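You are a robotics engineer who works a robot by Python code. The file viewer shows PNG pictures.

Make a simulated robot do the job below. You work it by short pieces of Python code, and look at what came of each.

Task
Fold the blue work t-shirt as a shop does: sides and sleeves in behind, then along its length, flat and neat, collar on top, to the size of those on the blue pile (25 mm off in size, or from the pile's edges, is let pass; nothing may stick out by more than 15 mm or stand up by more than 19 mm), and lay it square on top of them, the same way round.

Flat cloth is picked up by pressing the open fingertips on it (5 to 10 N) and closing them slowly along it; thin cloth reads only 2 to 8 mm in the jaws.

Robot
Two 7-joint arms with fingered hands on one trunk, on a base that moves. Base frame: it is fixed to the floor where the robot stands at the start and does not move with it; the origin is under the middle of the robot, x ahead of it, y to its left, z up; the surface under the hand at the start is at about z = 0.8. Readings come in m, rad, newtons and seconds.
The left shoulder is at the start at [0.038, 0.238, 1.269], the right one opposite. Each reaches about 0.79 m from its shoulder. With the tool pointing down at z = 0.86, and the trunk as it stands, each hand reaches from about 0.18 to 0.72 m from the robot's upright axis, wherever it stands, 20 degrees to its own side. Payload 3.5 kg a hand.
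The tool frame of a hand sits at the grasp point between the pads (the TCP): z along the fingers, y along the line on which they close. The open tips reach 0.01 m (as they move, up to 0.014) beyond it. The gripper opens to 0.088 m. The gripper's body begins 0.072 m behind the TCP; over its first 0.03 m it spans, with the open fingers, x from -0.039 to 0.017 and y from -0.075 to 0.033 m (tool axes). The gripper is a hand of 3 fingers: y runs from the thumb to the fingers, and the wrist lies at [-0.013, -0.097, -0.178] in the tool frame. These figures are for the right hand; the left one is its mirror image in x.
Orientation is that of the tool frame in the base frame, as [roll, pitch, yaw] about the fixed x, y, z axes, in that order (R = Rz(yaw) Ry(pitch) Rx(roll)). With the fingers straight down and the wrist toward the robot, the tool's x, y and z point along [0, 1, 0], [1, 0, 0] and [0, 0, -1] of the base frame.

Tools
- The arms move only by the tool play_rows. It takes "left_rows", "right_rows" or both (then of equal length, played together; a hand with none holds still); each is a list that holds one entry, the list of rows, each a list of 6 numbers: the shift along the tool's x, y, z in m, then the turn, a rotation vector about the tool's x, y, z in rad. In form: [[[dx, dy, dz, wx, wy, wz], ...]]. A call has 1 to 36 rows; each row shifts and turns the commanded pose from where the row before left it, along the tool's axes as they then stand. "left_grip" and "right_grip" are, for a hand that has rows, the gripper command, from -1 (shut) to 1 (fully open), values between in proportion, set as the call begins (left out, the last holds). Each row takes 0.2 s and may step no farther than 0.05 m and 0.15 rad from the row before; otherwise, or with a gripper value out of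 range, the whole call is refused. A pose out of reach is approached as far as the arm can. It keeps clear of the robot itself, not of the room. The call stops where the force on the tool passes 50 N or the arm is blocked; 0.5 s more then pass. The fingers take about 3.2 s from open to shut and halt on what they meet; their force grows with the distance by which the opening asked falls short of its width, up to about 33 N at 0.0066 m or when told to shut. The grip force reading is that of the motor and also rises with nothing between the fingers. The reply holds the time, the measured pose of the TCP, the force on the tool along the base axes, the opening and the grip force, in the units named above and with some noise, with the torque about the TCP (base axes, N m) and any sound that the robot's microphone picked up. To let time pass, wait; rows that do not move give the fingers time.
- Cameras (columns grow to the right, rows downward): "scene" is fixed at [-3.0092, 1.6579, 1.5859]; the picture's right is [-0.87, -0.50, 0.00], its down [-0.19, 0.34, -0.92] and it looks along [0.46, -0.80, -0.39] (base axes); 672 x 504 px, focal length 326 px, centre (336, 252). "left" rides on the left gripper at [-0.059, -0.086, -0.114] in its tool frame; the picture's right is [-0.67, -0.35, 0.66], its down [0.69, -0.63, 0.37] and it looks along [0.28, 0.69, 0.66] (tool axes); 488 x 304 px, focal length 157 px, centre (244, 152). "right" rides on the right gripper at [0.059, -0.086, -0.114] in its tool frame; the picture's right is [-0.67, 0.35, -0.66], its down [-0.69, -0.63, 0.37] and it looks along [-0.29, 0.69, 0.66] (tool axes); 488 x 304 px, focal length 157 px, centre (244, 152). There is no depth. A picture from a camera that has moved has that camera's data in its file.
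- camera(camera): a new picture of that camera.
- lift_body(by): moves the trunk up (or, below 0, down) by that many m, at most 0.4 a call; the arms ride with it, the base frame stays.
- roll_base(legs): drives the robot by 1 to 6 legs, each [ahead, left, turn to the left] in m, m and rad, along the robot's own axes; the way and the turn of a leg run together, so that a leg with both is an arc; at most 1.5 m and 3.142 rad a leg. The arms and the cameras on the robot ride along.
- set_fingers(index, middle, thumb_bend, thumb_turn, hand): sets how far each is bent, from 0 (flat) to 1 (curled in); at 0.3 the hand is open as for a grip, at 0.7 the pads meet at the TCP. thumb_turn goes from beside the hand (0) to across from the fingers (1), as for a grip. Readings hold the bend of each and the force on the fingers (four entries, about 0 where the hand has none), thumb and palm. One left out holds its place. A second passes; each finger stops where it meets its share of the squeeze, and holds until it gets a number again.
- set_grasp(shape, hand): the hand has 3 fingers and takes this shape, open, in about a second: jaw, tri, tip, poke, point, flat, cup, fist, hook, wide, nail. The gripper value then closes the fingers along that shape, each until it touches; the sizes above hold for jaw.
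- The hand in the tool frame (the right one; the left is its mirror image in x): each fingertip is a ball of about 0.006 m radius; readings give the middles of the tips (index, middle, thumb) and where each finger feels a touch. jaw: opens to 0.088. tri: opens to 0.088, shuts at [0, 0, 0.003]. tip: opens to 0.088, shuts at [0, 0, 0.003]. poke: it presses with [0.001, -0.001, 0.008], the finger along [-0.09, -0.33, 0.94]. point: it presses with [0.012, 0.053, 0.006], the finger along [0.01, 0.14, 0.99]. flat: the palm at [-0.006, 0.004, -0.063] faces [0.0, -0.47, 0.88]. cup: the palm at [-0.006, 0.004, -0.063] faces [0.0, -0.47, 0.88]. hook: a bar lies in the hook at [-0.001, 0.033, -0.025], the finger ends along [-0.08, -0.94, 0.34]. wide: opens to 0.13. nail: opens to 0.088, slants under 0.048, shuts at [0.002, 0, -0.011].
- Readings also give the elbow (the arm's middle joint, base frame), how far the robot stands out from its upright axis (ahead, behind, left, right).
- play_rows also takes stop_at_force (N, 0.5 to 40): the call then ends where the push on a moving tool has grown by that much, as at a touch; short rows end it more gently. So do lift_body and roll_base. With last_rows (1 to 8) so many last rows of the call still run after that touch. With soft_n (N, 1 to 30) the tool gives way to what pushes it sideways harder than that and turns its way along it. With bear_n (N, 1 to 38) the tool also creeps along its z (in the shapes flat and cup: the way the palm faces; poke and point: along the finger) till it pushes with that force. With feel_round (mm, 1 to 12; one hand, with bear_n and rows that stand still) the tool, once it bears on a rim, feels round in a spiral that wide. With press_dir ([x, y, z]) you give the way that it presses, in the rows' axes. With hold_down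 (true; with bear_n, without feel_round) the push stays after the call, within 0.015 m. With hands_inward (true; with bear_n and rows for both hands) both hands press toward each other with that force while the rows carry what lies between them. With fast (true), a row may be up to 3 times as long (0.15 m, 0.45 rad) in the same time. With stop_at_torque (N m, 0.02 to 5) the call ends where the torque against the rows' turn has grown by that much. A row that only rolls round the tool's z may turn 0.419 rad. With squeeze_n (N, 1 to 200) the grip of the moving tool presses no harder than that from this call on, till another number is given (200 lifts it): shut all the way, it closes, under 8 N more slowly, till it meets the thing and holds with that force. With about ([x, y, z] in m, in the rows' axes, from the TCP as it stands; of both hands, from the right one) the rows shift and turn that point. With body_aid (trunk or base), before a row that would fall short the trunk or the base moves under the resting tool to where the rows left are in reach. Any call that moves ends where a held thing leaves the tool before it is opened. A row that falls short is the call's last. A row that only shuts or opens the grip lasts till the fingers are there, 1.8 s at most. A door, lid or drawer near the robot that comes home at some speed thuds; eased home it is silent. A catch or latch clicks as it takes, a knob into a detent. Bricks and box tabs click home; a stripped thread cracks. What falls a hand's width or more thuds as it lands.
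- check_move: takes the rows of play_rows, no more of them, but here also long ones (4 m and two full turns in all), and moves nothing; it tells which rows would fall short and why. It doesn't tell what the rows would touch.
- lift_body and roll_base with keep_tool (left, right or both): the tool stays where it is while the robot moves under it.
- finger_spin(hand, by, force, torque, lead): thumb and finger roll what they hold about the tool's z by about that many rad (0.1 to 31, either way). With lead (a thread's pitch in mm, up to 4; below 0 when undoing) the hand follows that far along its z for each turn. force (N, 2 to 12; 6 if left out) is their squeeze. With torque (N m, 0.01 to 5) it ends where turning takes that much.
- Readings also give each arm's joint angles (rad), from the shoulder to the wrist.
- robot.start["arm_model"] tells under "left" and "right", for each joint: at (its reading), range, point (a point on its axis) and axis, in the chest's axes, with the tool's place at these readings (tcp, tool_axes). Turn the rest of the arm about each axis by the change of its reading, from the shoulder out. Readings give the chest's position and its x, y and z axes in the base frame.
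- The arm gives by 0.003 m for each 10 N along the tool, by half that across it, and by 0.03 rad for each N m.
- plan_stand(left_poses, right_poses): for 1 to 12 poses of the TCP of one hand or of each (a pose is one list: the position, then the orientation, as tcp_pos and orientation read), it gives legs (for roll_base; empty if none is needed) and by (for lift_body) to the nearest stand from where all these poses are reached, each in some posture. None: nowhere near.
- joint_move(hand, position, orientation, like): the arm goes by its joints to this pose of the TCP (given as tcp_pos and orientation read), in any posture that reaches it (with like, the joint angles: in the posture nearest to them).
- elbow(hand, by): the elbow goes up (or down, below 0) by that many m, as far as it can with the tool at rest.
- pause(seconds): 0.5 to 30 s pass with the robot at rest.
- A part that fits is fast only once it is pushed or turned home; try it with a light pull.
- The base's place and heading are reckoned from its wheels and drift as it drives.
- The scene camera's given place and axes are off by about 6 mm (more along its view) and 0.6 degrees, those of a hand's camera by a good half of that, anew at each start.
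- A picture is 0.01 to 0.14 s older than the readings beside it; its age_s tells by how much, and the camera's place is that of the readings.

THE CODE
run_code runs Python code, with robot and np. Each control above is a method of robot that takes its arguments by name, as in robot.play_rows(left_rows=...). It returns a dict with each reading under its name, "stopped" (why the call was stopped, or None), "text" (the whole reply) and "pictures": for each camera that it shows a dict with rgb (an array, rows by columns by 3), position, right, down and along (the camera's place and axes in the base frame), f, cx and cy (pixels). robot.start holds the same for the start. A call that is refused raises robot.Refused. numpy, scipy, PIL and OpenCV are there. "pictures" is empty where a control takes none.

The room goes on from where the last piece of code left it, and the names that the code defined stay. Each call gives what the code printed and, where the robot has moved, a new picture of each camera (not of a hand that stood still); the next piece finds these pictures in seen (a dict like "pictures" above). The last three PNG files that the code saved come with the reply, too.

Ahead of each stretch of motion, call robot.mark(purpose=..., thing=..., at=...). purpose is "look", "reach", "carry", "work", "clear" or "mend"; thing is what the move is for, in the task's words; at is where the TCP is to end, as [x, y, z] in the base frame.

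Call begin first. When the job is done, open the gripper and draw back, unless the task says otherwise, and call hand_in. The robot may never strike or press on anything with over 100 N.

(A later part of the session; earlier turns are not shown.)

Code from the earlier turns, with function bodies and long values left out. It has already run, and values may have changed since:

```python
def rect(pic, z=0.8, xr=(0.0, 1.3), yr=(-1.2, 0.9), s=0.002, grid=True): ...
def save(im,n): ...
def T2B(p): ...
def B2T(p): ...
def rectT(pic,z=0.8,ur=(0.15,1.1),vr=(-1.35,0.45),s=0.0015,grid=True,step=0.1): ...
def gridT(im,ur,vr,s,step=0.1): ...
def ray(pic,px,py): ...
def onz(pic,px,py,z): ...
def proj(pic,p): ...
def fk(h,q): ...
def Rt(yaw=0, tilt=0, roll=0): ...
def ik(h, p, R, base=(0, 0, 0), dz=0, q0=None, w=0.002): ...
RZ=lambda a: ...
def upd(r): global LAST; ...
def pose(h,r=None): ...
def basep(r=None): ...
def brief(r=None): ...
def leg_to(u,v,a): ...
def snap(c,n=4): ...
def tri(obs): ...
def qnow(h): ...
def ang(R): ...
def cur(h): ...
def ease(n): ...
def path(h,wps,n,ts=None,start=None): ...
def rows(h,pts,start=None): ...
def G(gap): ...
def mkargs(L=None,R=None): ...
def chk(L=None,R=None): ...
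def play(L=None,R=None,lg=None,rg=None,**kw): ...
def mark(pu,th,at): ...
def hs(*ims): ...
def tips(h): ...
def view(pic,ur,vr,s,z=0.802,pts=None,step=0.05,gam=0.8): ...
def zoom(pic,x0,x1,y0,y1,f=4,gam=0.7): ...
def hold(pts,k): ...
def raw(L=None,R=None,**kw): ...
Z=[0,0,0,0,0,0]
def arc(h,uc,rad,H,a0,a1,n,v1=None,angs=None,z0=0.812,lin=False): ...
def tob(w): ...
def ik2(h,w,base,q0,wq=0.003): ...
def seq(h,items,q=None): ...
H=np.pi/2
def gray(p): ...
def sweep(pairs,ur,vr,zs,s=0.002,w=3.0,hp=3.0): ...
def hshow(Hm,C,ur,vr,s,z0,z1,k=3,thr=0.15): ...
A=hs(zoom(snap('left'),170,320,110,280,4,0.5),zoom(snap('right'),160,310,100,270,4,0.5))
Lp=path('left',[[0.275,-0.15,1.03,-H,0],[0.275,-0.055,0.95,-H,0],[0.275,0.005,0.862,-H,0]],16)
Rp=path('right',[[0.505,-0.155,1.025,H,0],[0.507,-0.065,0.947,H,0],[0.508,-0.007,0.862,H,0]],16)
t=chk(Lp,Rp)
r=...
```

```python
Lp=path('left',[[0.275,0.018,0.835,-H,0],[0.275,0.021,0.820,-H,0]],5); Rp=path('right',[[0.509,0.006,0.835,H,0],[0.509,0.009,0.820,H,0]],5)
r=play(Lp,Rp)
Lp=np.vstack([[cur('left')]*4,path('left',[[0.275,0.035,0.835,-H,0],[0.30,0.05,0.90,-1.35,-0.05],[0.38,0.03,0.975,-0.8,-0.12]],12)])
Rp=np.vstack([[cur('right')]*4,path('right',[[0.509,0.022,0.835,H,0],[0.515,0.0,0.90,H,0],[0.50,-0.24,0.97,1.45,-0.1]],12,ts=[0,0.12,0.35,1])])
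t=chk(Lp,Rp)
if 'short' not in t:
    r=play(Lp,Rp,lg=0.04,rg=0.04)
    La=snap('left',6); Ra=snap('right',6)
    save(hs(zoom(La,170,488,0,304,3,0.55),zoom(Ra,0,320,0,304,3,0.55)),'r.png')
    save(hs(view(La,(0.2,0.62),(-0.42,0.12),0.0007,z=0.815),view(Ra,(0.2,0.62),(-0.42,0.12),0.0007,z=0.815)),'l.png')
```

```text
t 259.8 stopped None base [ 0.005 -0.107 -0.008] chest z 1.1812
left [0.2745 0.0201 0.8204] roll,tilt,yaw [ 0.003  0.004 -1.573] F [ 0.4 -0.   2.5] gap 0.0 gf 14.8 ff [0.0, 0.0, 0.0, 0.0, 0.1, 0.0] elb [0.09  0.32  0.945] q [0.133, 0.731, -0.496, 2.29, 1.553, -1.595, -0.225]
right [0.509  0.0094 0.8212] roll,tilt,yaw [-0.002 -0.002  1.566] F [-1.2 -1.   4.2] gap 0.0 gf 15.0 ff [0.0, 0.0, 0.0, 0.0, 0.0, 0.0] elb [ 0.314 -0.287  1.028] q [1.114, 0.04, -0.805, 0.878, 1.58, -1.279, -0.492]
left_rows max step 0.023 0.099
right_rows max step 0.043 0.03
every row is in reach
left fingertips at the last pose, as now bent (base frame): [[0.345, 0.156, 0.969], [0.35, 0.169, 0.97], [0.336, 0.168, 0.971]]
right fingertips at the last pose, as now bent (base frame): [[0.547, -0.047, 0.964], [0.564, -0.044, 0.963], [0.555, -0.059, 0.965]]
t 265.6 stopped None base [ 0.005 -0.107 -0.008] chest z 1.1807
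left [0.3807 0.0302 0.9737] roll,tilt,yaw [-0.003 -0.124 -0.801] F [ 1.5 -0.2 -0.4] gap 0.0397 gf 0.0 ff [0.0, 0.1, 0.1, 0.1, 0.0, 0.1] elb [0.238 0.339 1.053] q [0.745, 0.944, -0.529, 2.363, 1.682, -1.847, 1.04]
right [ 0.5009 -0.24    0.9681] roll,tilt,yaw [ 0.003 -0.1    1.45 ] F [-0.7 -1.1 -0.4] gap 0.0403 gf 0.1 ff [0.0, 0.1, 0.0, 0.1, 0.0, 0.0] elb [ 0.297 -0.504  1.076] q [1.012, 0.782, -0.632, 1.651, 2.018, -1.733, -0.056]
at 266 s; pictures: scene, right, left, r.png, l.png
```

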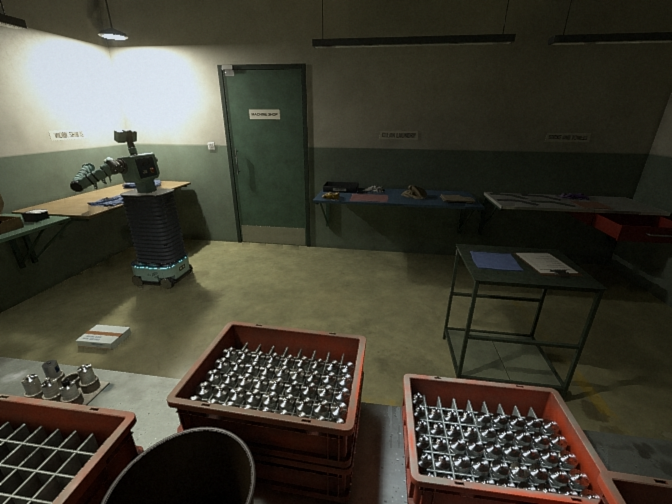

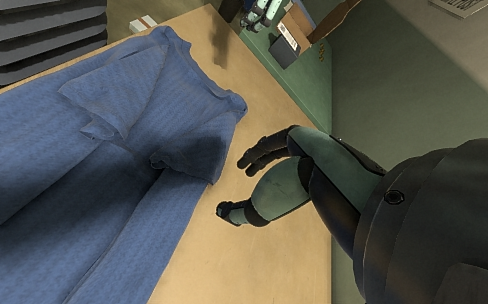

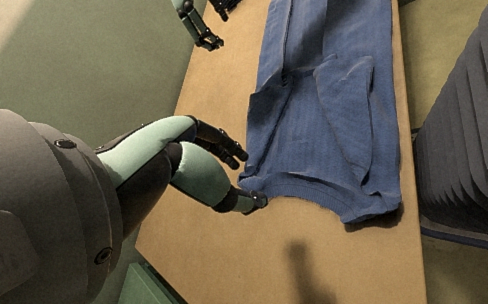

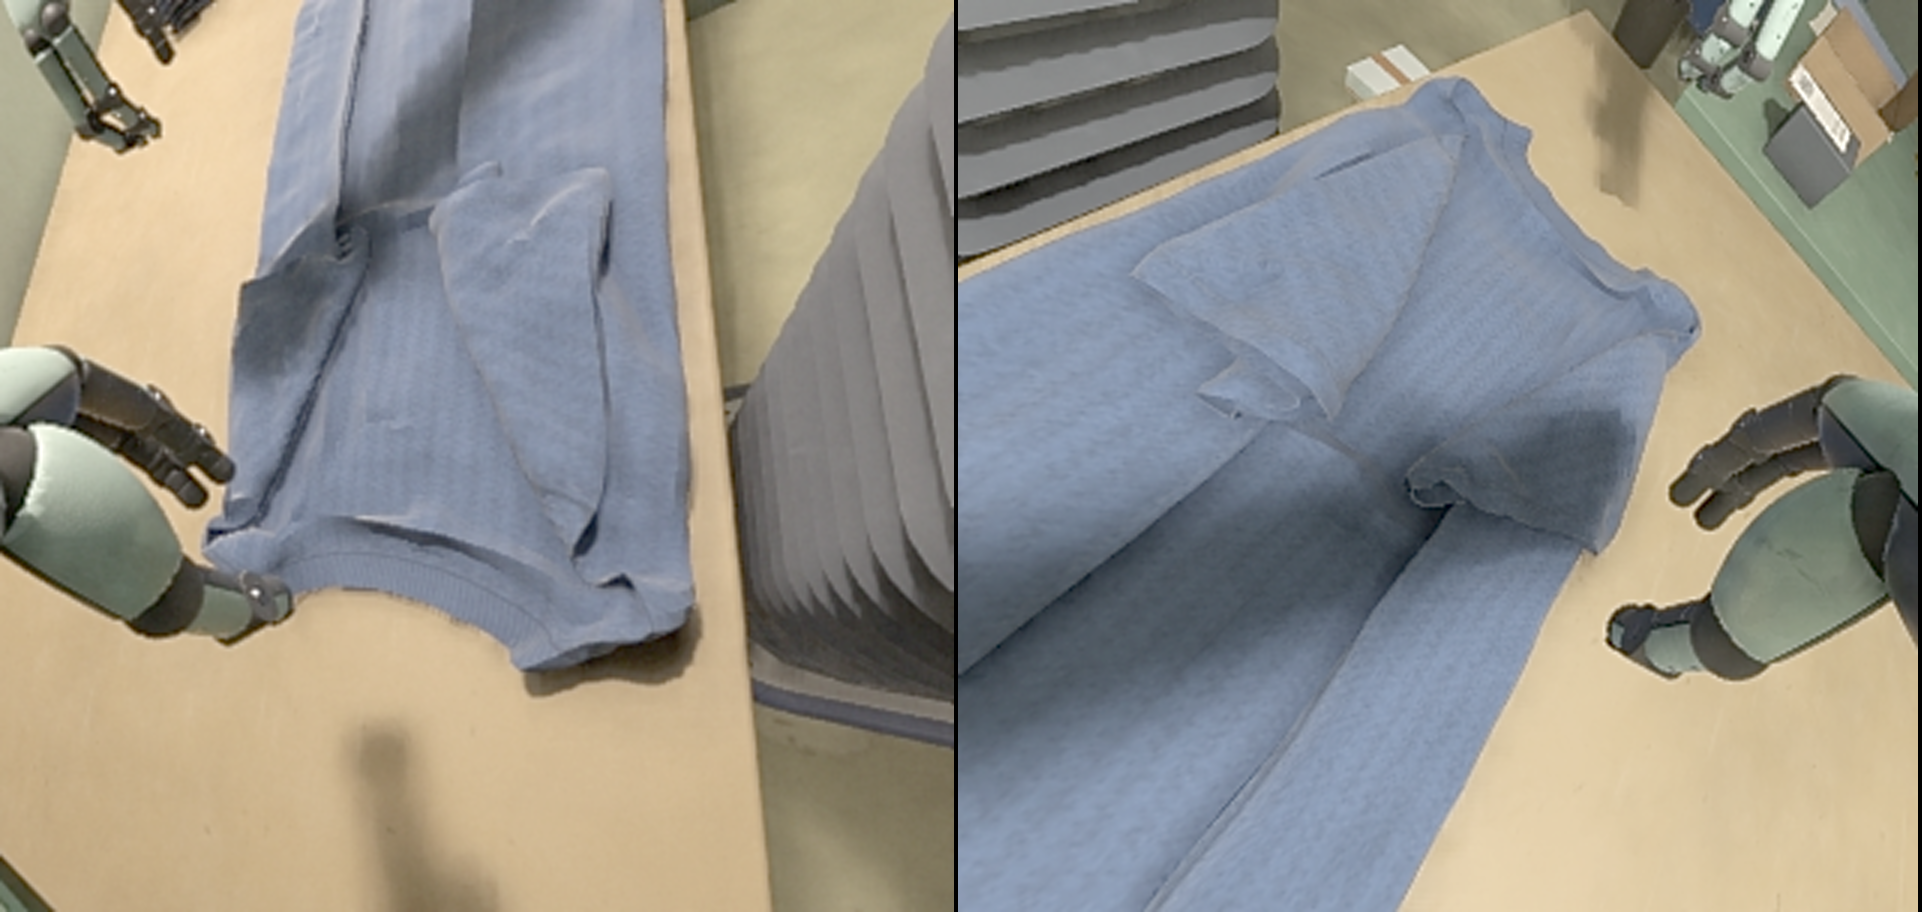

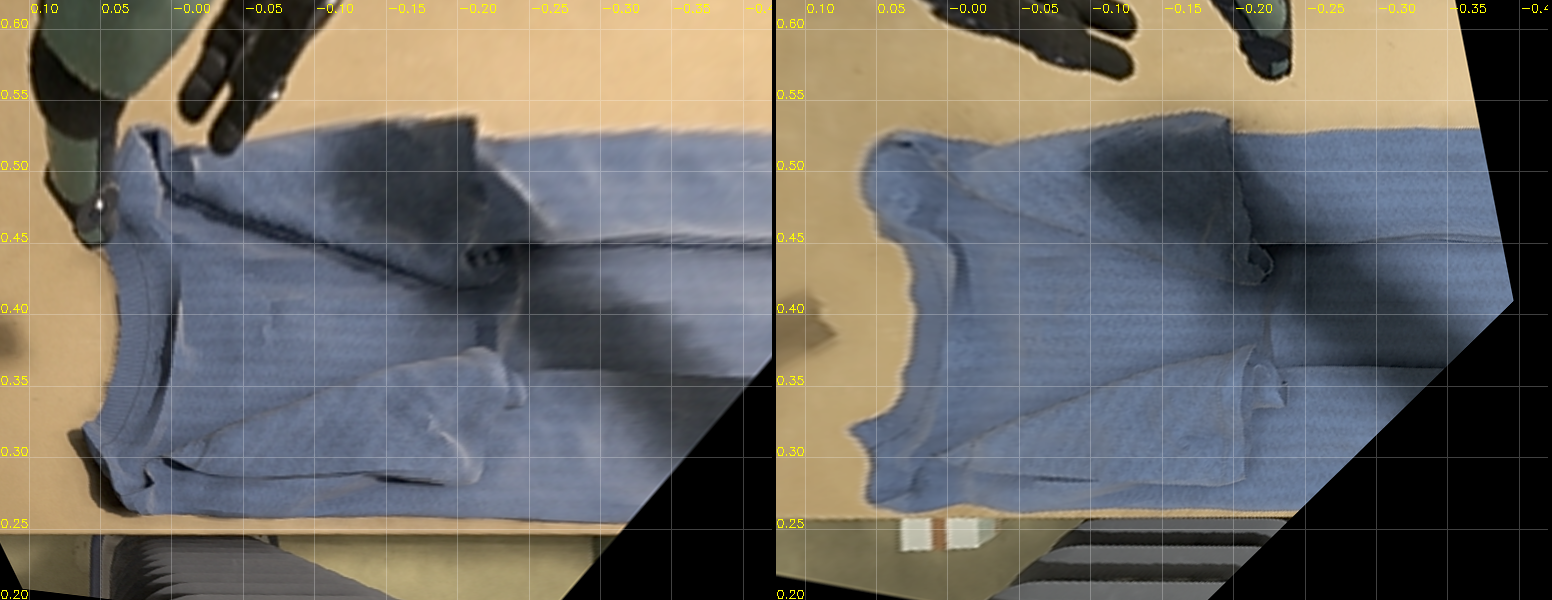

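```python
print('near tip',tri([(La,170+608/3,172/3),(Ra,(1132-958)/3,272/3)]))
print('far tip',tri([(La,170+242/3,283/3),(Ra,(1598-958)/3,553/3)]))
print('near cuff crease',tri([(La,170+432/3,208/3),(Ra,(1332-958)/3,418/3)]))
print('near low corner',tri([(La,170+497/3,163/3),(Ra,(1198-958)/3,393/3)]))
print('near collar tip',tri([(La,170+512/3,660/3),(Ra,(1530-958)/3,130/3)]))
save(hs(zoom(Ra,40,250,20,200,6,0.5)),'r.png'); save(zoom(La,235,410,45,235,6,0.5),'l.png')
```

```text
near tip [ 0.28327523 -0.20763552  0.81628103]
far tip [ 0.52958975 -0.20165921  0.82802547]
near cuff crease [ 0.37680265 -0.21734784  0.82247516]
near low corner [ 0.33704656 -0.23791122  0.82074719]
near collar tip [0.3230702  0.05821578 0.82258061]
at 266 s; pictures: r.png, l.png
```

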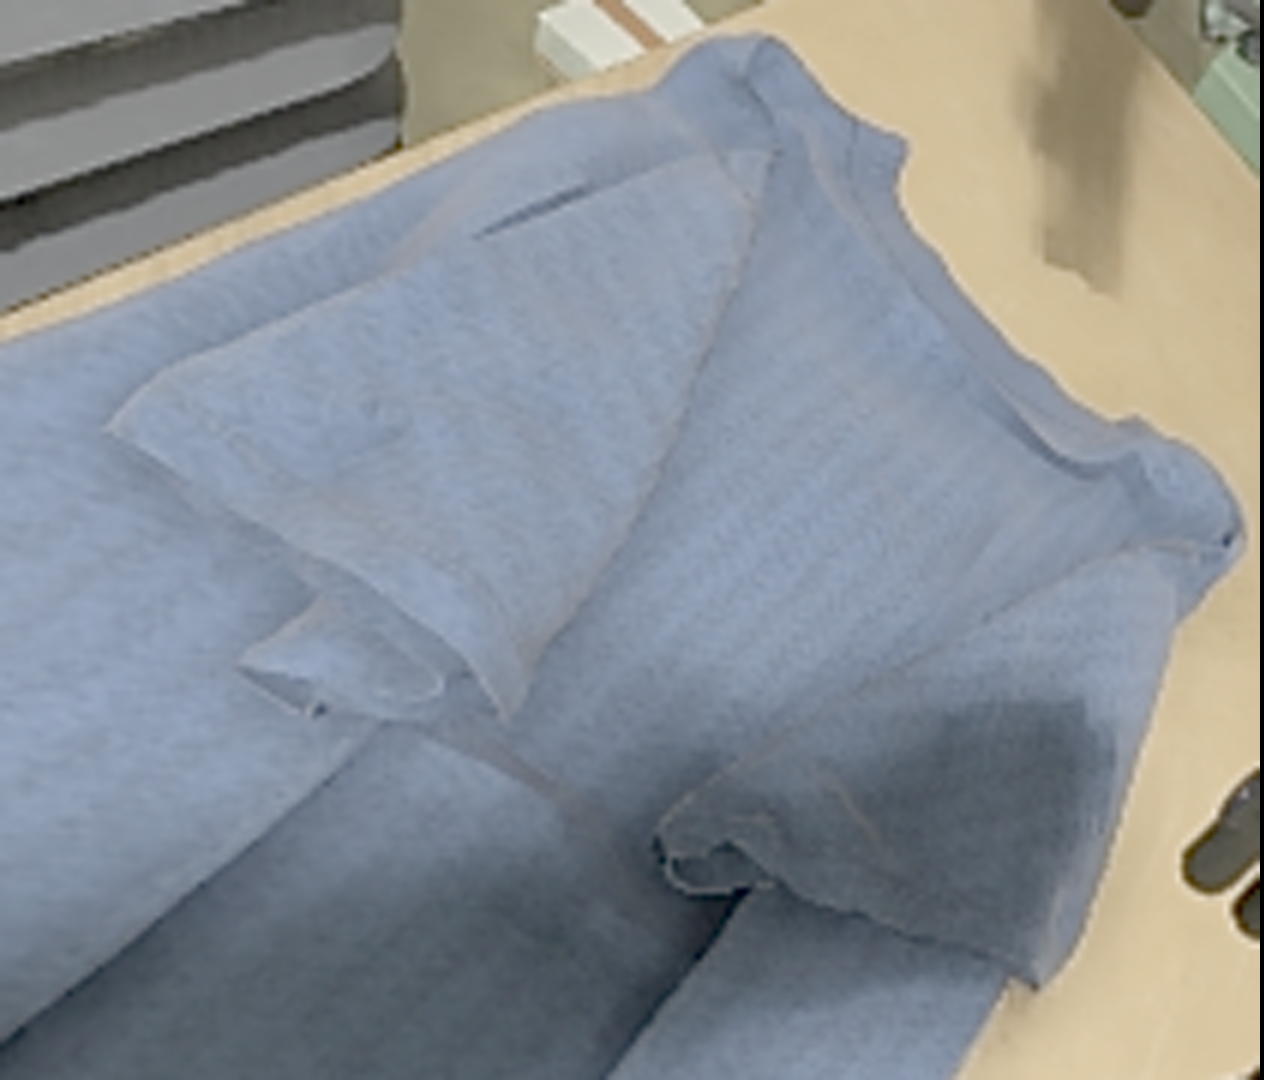

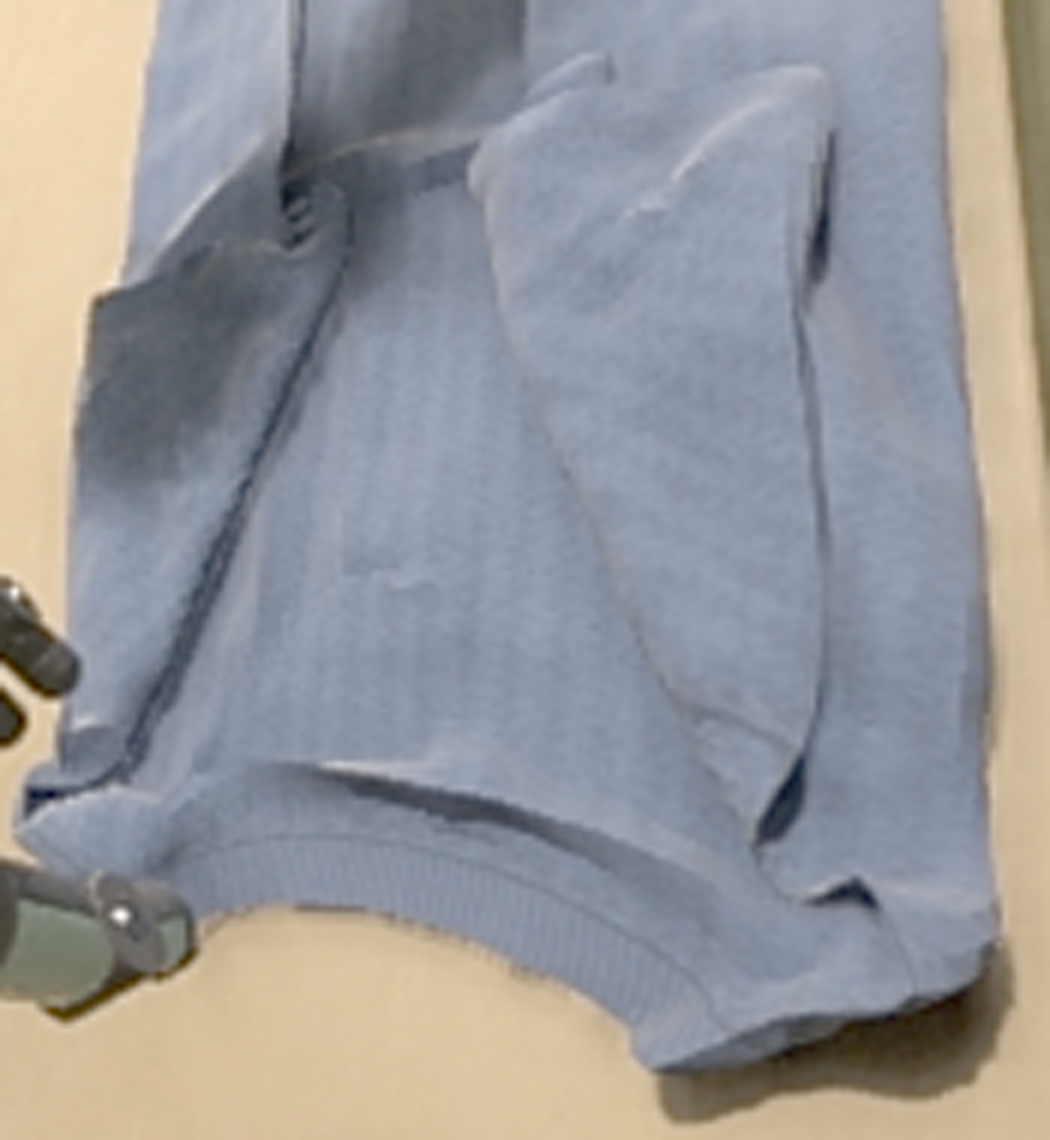

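```python
Lp=path('left',[[0.33,-0.10,0.92,-1.3,-0.05],[0.299,-0.188,0.855,-H,0],[0.298,-0.193,0.8185,-H,0]],13)
Rp=path('right',[[0.51,-0.21,0.91,1.52,-0.03],[0.517,-0.191,0.858,H,0],[0.517,-0.191,0.8225,H,0]],13)
t=chk(Lp,Rp)
if 'short' not in t:
    mark('mend','sleeves of the blue work t-shirt, spread flat',[0.298,-0.193,0.8185])
    r=play(Lp,Rp,lg=0.034,rg=0.036); print(tips('left').round(4),tips('right').round(4))
    save(hs(zoom(snap('left'),170,320,110,280,5,0.5),zoom(snap('right'),160,310,100,270,5,0.5)),'r.png')
```

```text
left_rows max step 0.034 0.099
right_rows max step 0.017 0.022
every row is in reach
left fingertips at the last pose, as now bent (base frame): [[0.352, -0.101, 0.814], [0.365, -0.096, 0.815], [0.338, -0.05, 0.815]]
right fingertips at the last pose, as now bent (base frame): [[0.537, 0.027, 0.82], [0.55, 0.033, 0.82], [0.561, -0.021, 0.821]]
t 269.3 stopped None base [ 0.004 -0.107 -0.008] chest z 1.1807
left [ 0.2986 -0.193   0.8175] roll,tilt,yaw [-0.002 -0.002 -1.562] F [-1.3  1.   2.1] gap 0.0333 gf 0.1 ff [0.0, 0.0, 0.1, 0.1, 0.1, 0.1] elb [0.22  0.168 0.926] q [0.611, 0.272, -0.974, 1.929, 1.201, -1.522, 0.192]
right [ 0.5167 -0.1912  0.8218] roll,tilt,yaw [0.004 0.004 1.572] F [0.3 1.7 2.5] gap 0.0365 gf 0.0 ff [0.0, 0.1, 0.0, 0.0, 0.0, 0.0] elb [ 0.282 -0.438  0.999] q [0.855, 0.482, -0.639, 1.285, 1.794, -1.525, -0.562]
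[[ 0.2944 -0.2159  0.8152]
 [ 0.3076 -0.2157  0.8141]
 [ 0.2984 -0.1691  0.8148]] [[ 0.5116 -0.1684  0.819 ]
 [ 0.5259 -0.1675  0.819 ]
 [ 0.517  -0.2163  0.819 ]]
at 270 s; pictures: scene, right, left, r.png
```

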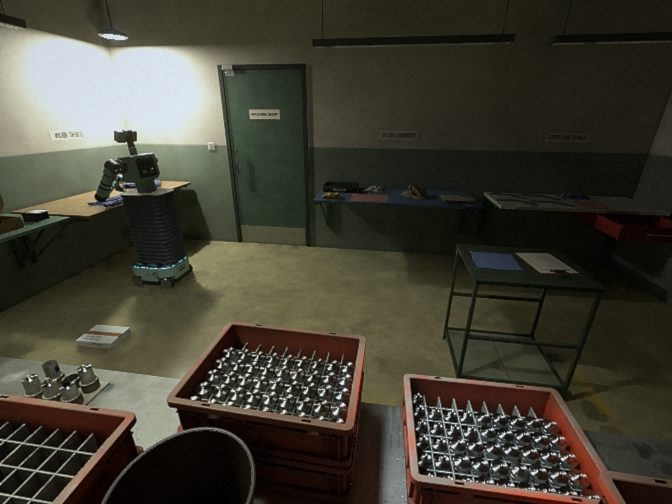

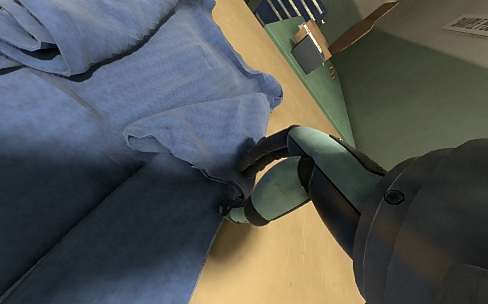

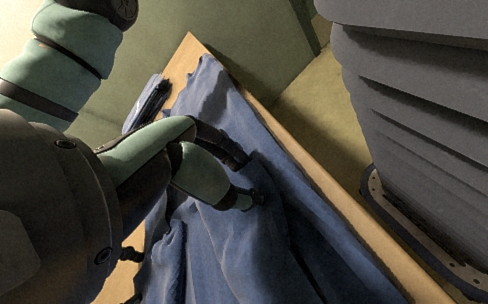

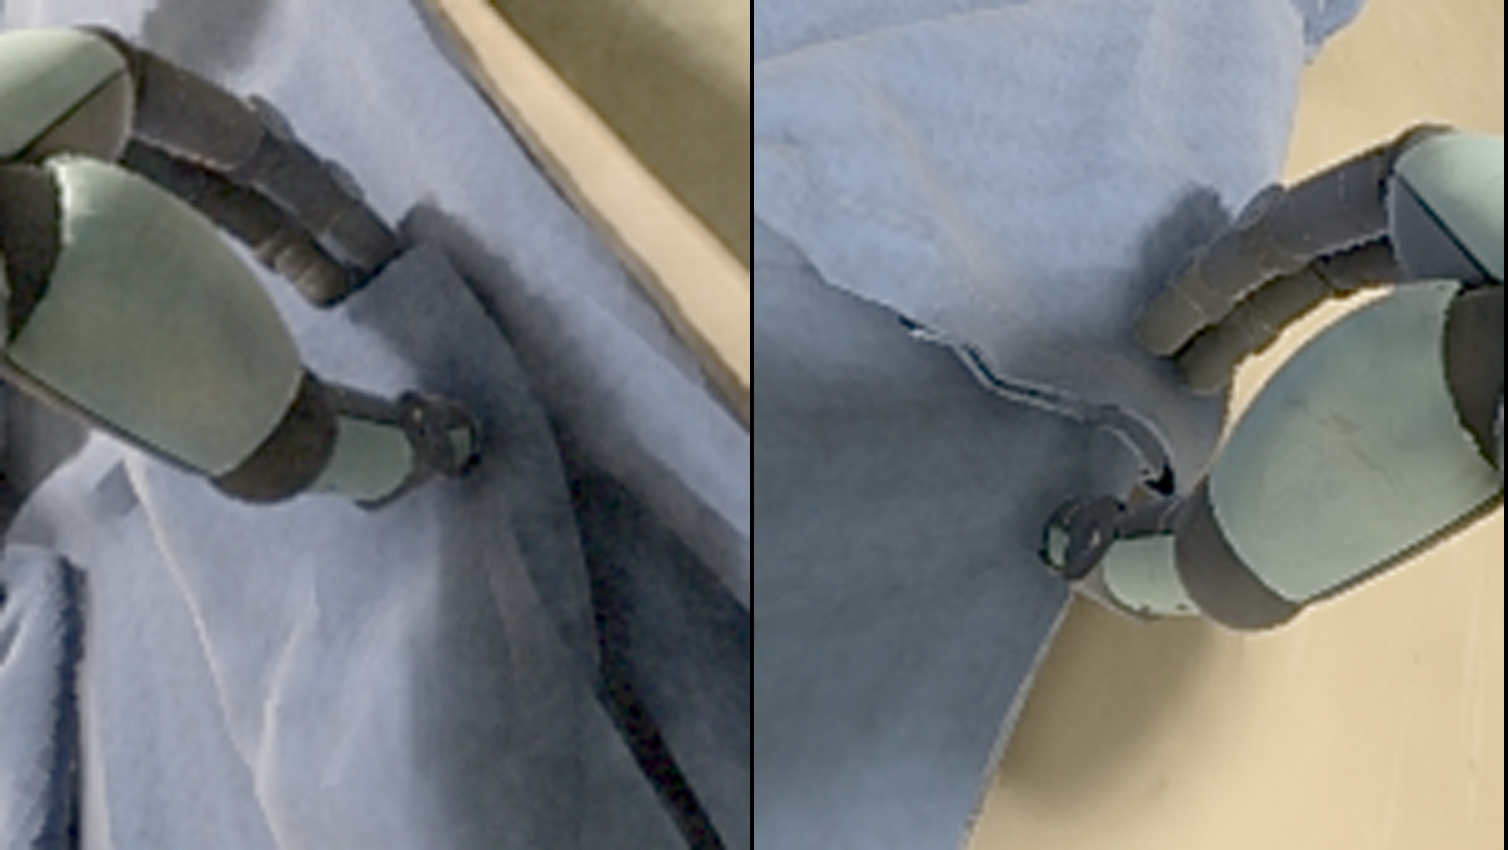

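```python
r=raw([[0,-0.002,-0.0002,0,0,0]]*6+[Z]*3,[[0,0.002,0,0,0,0]]*6+[Z]*3,left_grip=-1,right_grip=-1,squeeze_n=12)
print(r['left_fingertips'],r['right_fingertips'])
Lp=path('left',[[0.305,-0.175,0.86,-1.5,0],[0.35,-0.15,0.905,-1.3,0]],10); Rp=path('right',[[0.527,-0.17,0.87,1.55,0],[0.55,-0.125,0.935,1.5,0]],10)
t=chk(Lp,Rp)
if 'short' not in t:
    r=play(Lp,Rp)
    save(hs(zoom(snap('left'),100,420,0,304,3,0.55),zoom(snap('right'),0,320,0,304,3,0.55)),'r.png')
```

```text
t 271.8 stopped None base [ 0.004 -0.107 -0.008] chest z 1.1809
left [ 0.2988 -0.1811  0.8189] roll,tilt,yaw [ 0.    -0.002 -1.562] F [ 0.2 -0.5  0.4] gap 0.0 gf 11.4 ff [0.1, 0.0, 0.0, 0.0, 0.0, 0.1] elb [0.218 0.179 0.927] q [0.6, 0.307, -0.965, 1.962, 1.218, -1.524, 0.187]
right [ 0.5168 -0.1792  0.8228] roll,tilt,yaw [0.004 0.004 1.572] F [0.1 0.9 1.4] gap 0.0 gf 12.1 ff [0.0, 0.1, 0.0, 0.1, 0.0, 0.1] elb [ 0.285 -0.431  0.999] q [0.867, 0.461, -0.649, 1.276, 1.778, -1.515, -0.548]
[[-0.0059, 0.0018, 0.0032], [0.0097, 0.0025, 0.0045], [0.0001, -0.0081, 0.0036]] [[0.0053, 0.0039, 0.0037], [-0.0095, 0.0029, 0.0045], [-0.0005, -0.0085, 0.0042]]
left_rows max step 0.014 0.04
right_rows max step 0.017 0.01
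every row is in reach
left fingertips at the last pose, as now bent (base frame): [[0.377, -0.022, 0.902], [0.39, -0.013, 0.9], [0.377, -0.01, 0.901]]
right fingertips at the last pose, as now bent (base frame): [[0.553, 0.08, 0.931], [0.565, 0.082, 0.93], [0.561, 0.07, 0.931]]
t 274.7 stopped None base [ 0.005 -0.107 -0.008] chest z 1.182
left [ 0.3504 -0.1499  0.9055] roll,tilt,yaw [ 0.003 -0.002 -1.305] F [-1.5  3.1 -1.4] gap 0.0 gf 11.8 ff [0.0, 0.0, 0.0, 0.0, 0.1, 0.0] elb [0.259 0.195 0.963] q [0.74, 0.387, -0.808, 2.103, 1.342, -1.726, 0.576]
right [ 0.5495 -0.1245  0.9348] roll,tilt,yaw [-0.003 -0.004  1.501] F [0.4 0.4 0.9] gap 0.0 gf 12.1 ff [0.0, 0.0, 0.1, 0.0, 0.0, 0.0] elb [ 0.332 -0.399  1.061] q [1.127, 0.426, -0.677, 1.255, 1.84, -1.59, -0.262]
at 275 s; pictures: scene, right, left, r.png
```

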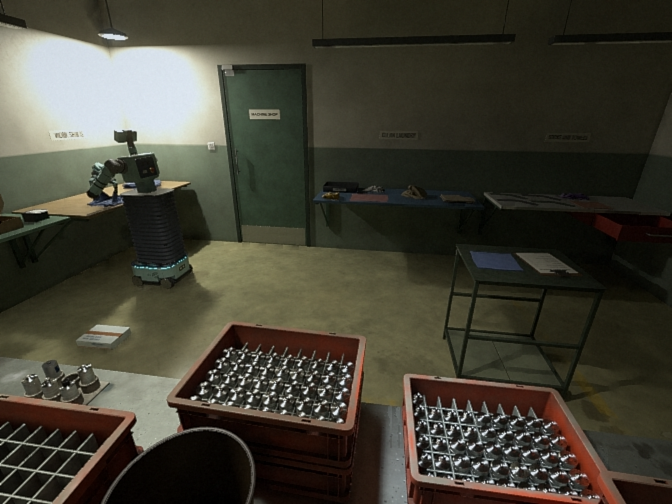

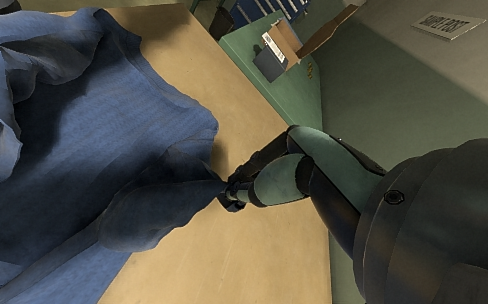

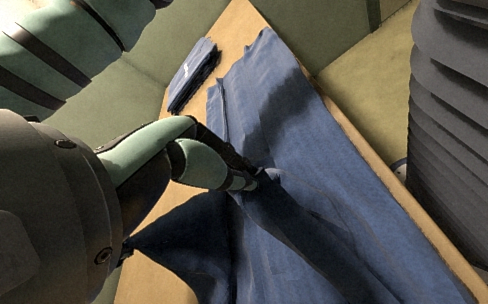

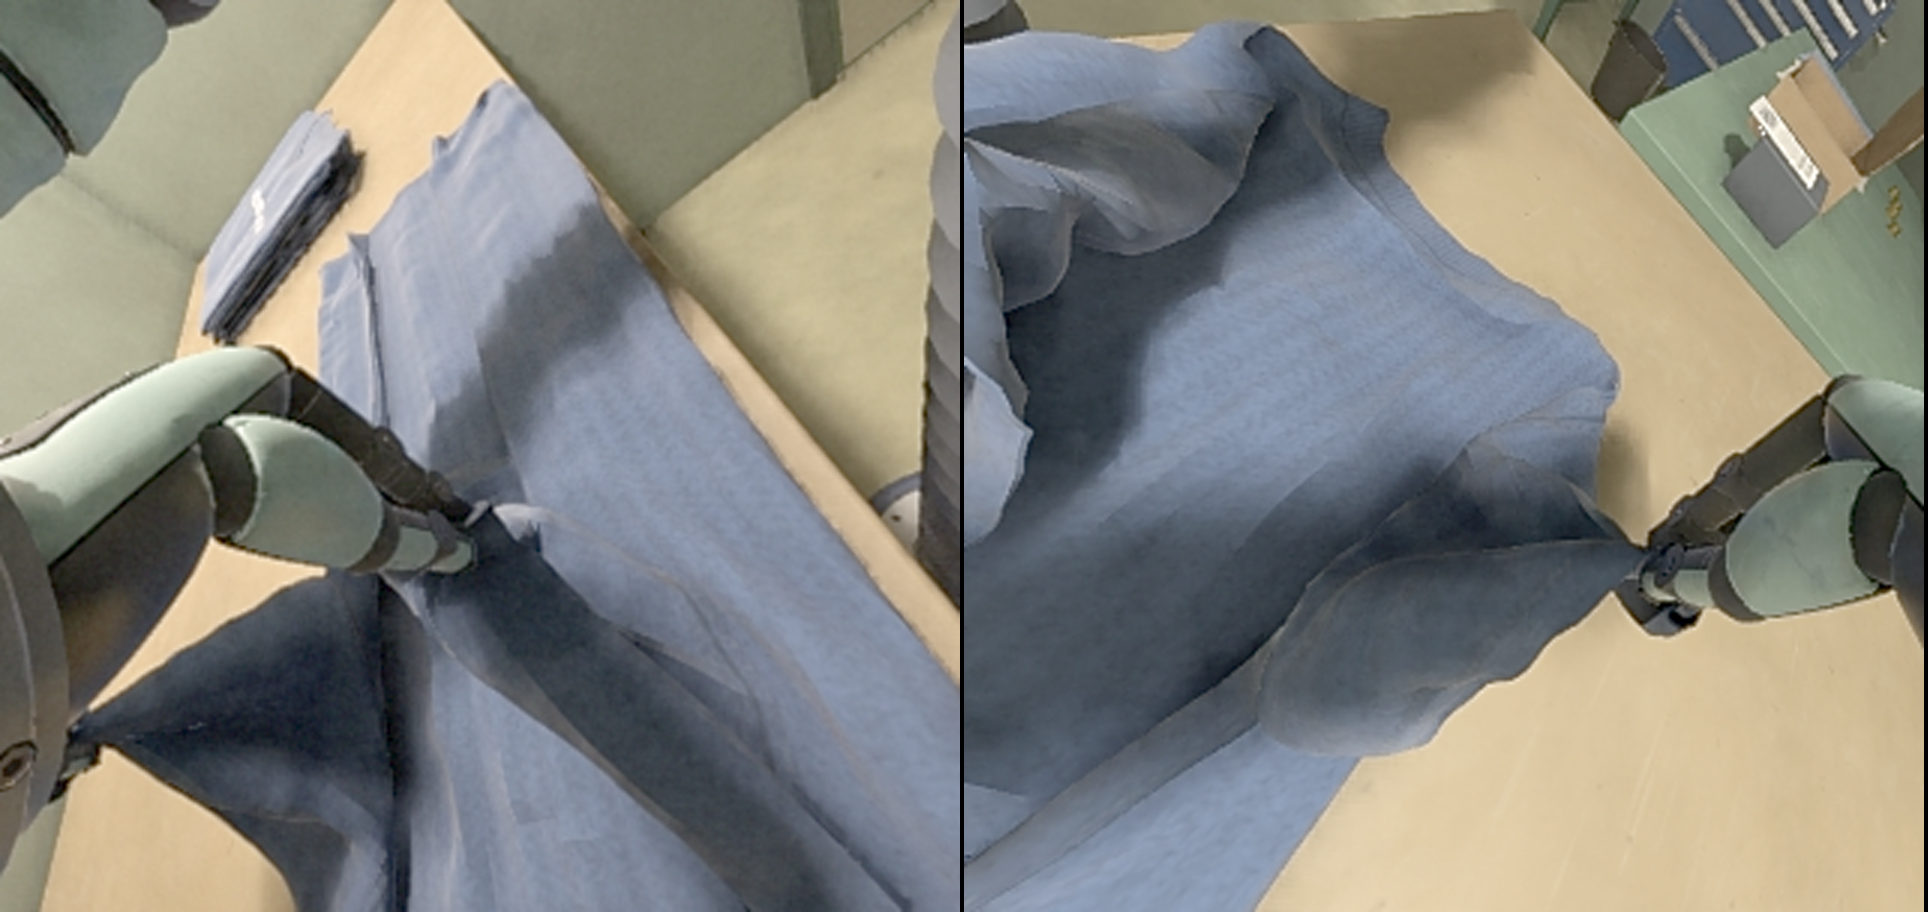

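```python
Lp=path('left',[[0.40,-0.132,0.89,-1.1,0],[0.44,-0.122,0.85,-0.95,0],[0.452,-0.12,0.826,-0.9,0]],10); Rp=path('right',[[0.573,-0.12,0.945,1.5,0]],10)
t=chk(Lp,Rp)
if 'short' not in t:
    r=play(Lp,Rp)
    La=snap('left'); Ra=snap('right')
    save(hs(zoom(La,150,488,0,304,3,0.55),zoom(Ra,0,320,0,304,3,0.55)),'r.png')
    save(hs(view(La,(0.2,0.62),(-0.35,0.12),0.0007,z=0.81),view(Ra,(0.2,0.62),(-0.35,0.12),0.0007,z=0.81)),'l.png')
```

```text
left_rows max step 0.02 0.058
right_rows max step 0.004 0.001
every row is in reach
left fingertips at the last pose, as now bent (base frame): [[0.463, 0.041, 0.822], [0.472, 0.054, 0.82], [0.458, 0.052, 0.821]]
right fingertips at the last pose, as now bent (base frame): [[0.573, 0.092, 0.941], [0.586, 0.095, 0.94], [0.581, 0.082, 0.941]]
t 278.0 stopped None base [ 0.004 -0.107 -0.008] chest z 1.1809
left [ 0.4514 -0.1193  0.8252] roll,tilt,yaw [ 0.003 -0.002 -0.899] F [-0.6  0.4 -0.1] gap 0.0 gf 12.0 ff [0.0, 0.1, 0.0, 0.0, 0.1, 0.1] elb [0.235 0.191 0.941] q [0.644, 0.349, -0.735, 1.778, 0.991, -1.466, 0.536]
right [ 0.5738 -0.1201  0.9454] roll,tilt,yaw [-0.     0.006  1.501] F [-2.   0.  -0.1] gap 0.0 gf 11.4 ff [0.0, 0.1, 0.0, 0.0, 0.1, 0.0] elb [ 0.344 -0.38   1.077] q [1.203, 0.38, -0.656, 1.096, 1.871, -1.606, -0.333]
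at 278 s; pictures: scene, right, left, r.png, l.png
```

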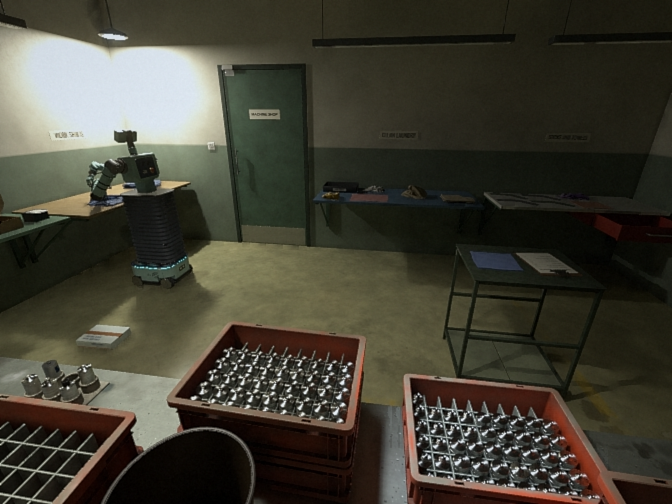

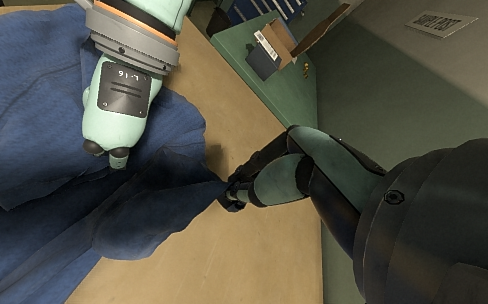

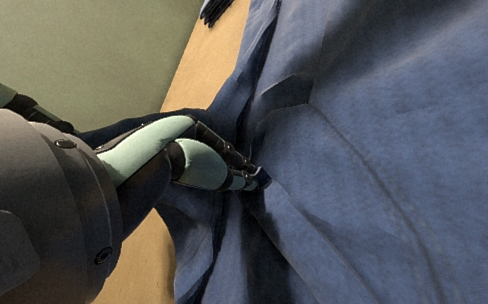

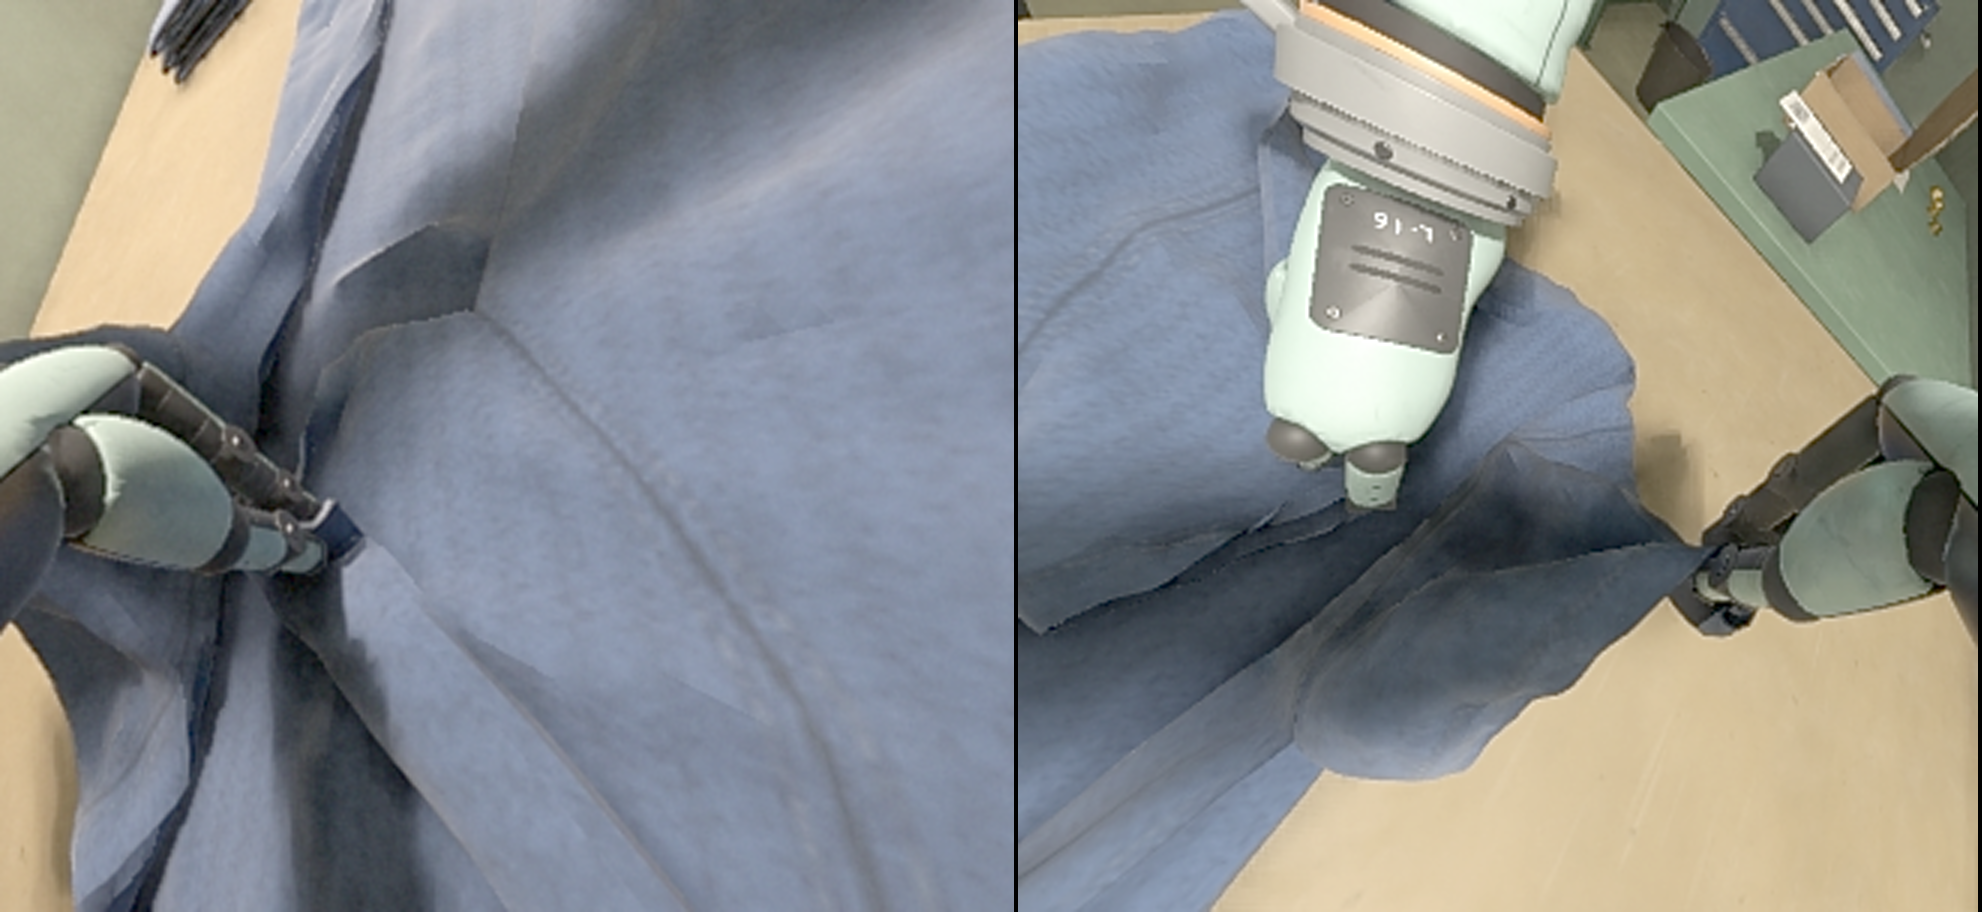

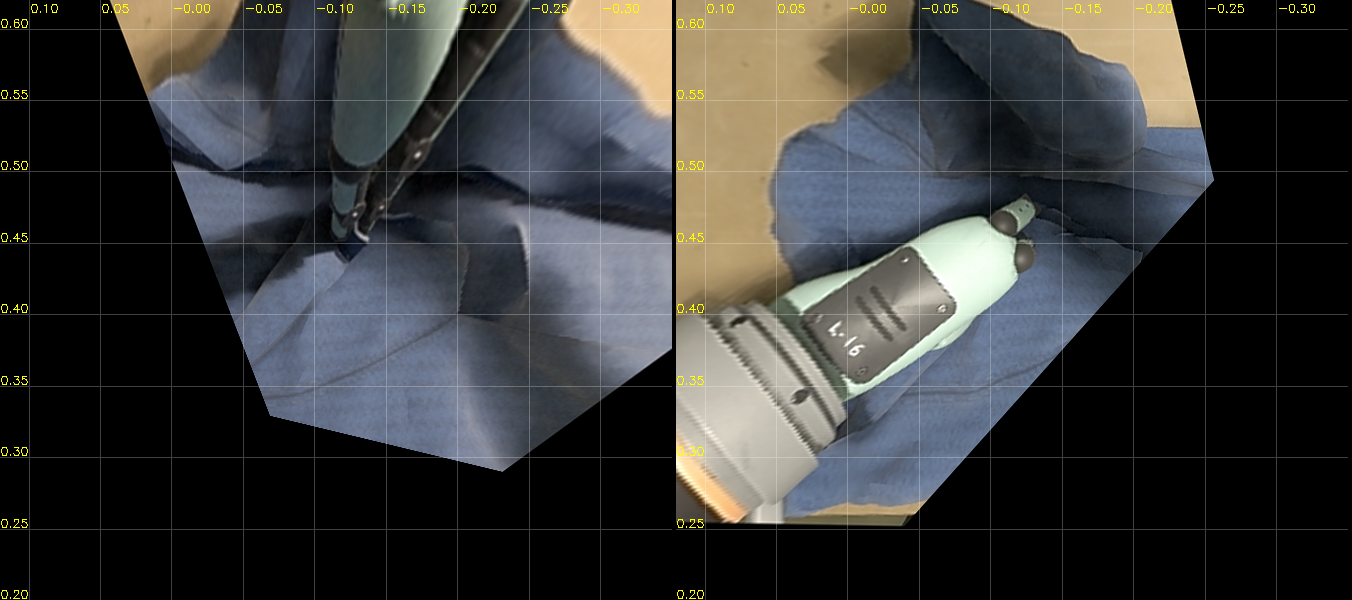

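```python
Lp=np.vstack([path('left',[[0.451,-0.122,0.821,-0.9,0]],3)]); 
Lp=np.vstack([Lp,path('left',[[0.475,-0.118,0.821,-0.9,0],[0.478,-0.105,0.85,-0.9,0],[0.42,0.0,0.93,-0.9,-0.05],[0.37,0.07,0.96,-0.9,-0.1]],14,start=Lp[-1],ts=[0,0.22,0.38,0.75,1])])
t=chk(Lp)
if 'short' not in t:
    r=play(Lp,lg=0.018)
    La=snap('left'); Ra=snap('right')
    save(hs(zoom(La,150,488,0,304,3,0.55),zoom(Ra,0,320,0,304,3,0.55)),'r.png')
    save(hs(view(La,(0.2,0.62),(-0.42,0.12),0.0007,z=0.81),view(Ra,(0.2,0.62),(-0.35,0.12),0.0007,z=0.81)),'l.png')
```

```text
left_rows max step 0.042 0.017
every row is in reach
left fingertips at the last pose, as now bent (base frame): [[0.32, 0.19, 0.956], [0.329, 0.204, 0.954], [0.315, 0.201, 0.956]]
t 281.9 stopped None base [ 0.004 -0.107 -0.008] chest z 1.1807
left [0.3704 0.0703 0.9597] roll,tilt,yaw [-0.005 -0.096 -0.899] F [-0.1  1.  -0.1] gap 0.0191 gf 0.1 ff [0.0, 0.0, 0.0, 0.0, 0.0, 0.0] elb [0.187 0.364 1.038] q [0.524, 1.005, -0.344, 2.382, 1.709, -1.749, 0.74]
right [ 0.5735 -0.1191  0.9445] roll,tilt,yaw [-0.     0.006  1.501] F [-0.6 -0.2  0.4] gap 0.0 gf 12.4 ff [0.0, 0.0, 0.0, 0.1, 0.1, 0.0] elb [ 0.343 -0.38   1.076] q [1.201, 0.38, -0.656, 1.098, 1.869, -1.604, -0.333]
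at 282 s; pictures: scene, left, r.png, l.png
```

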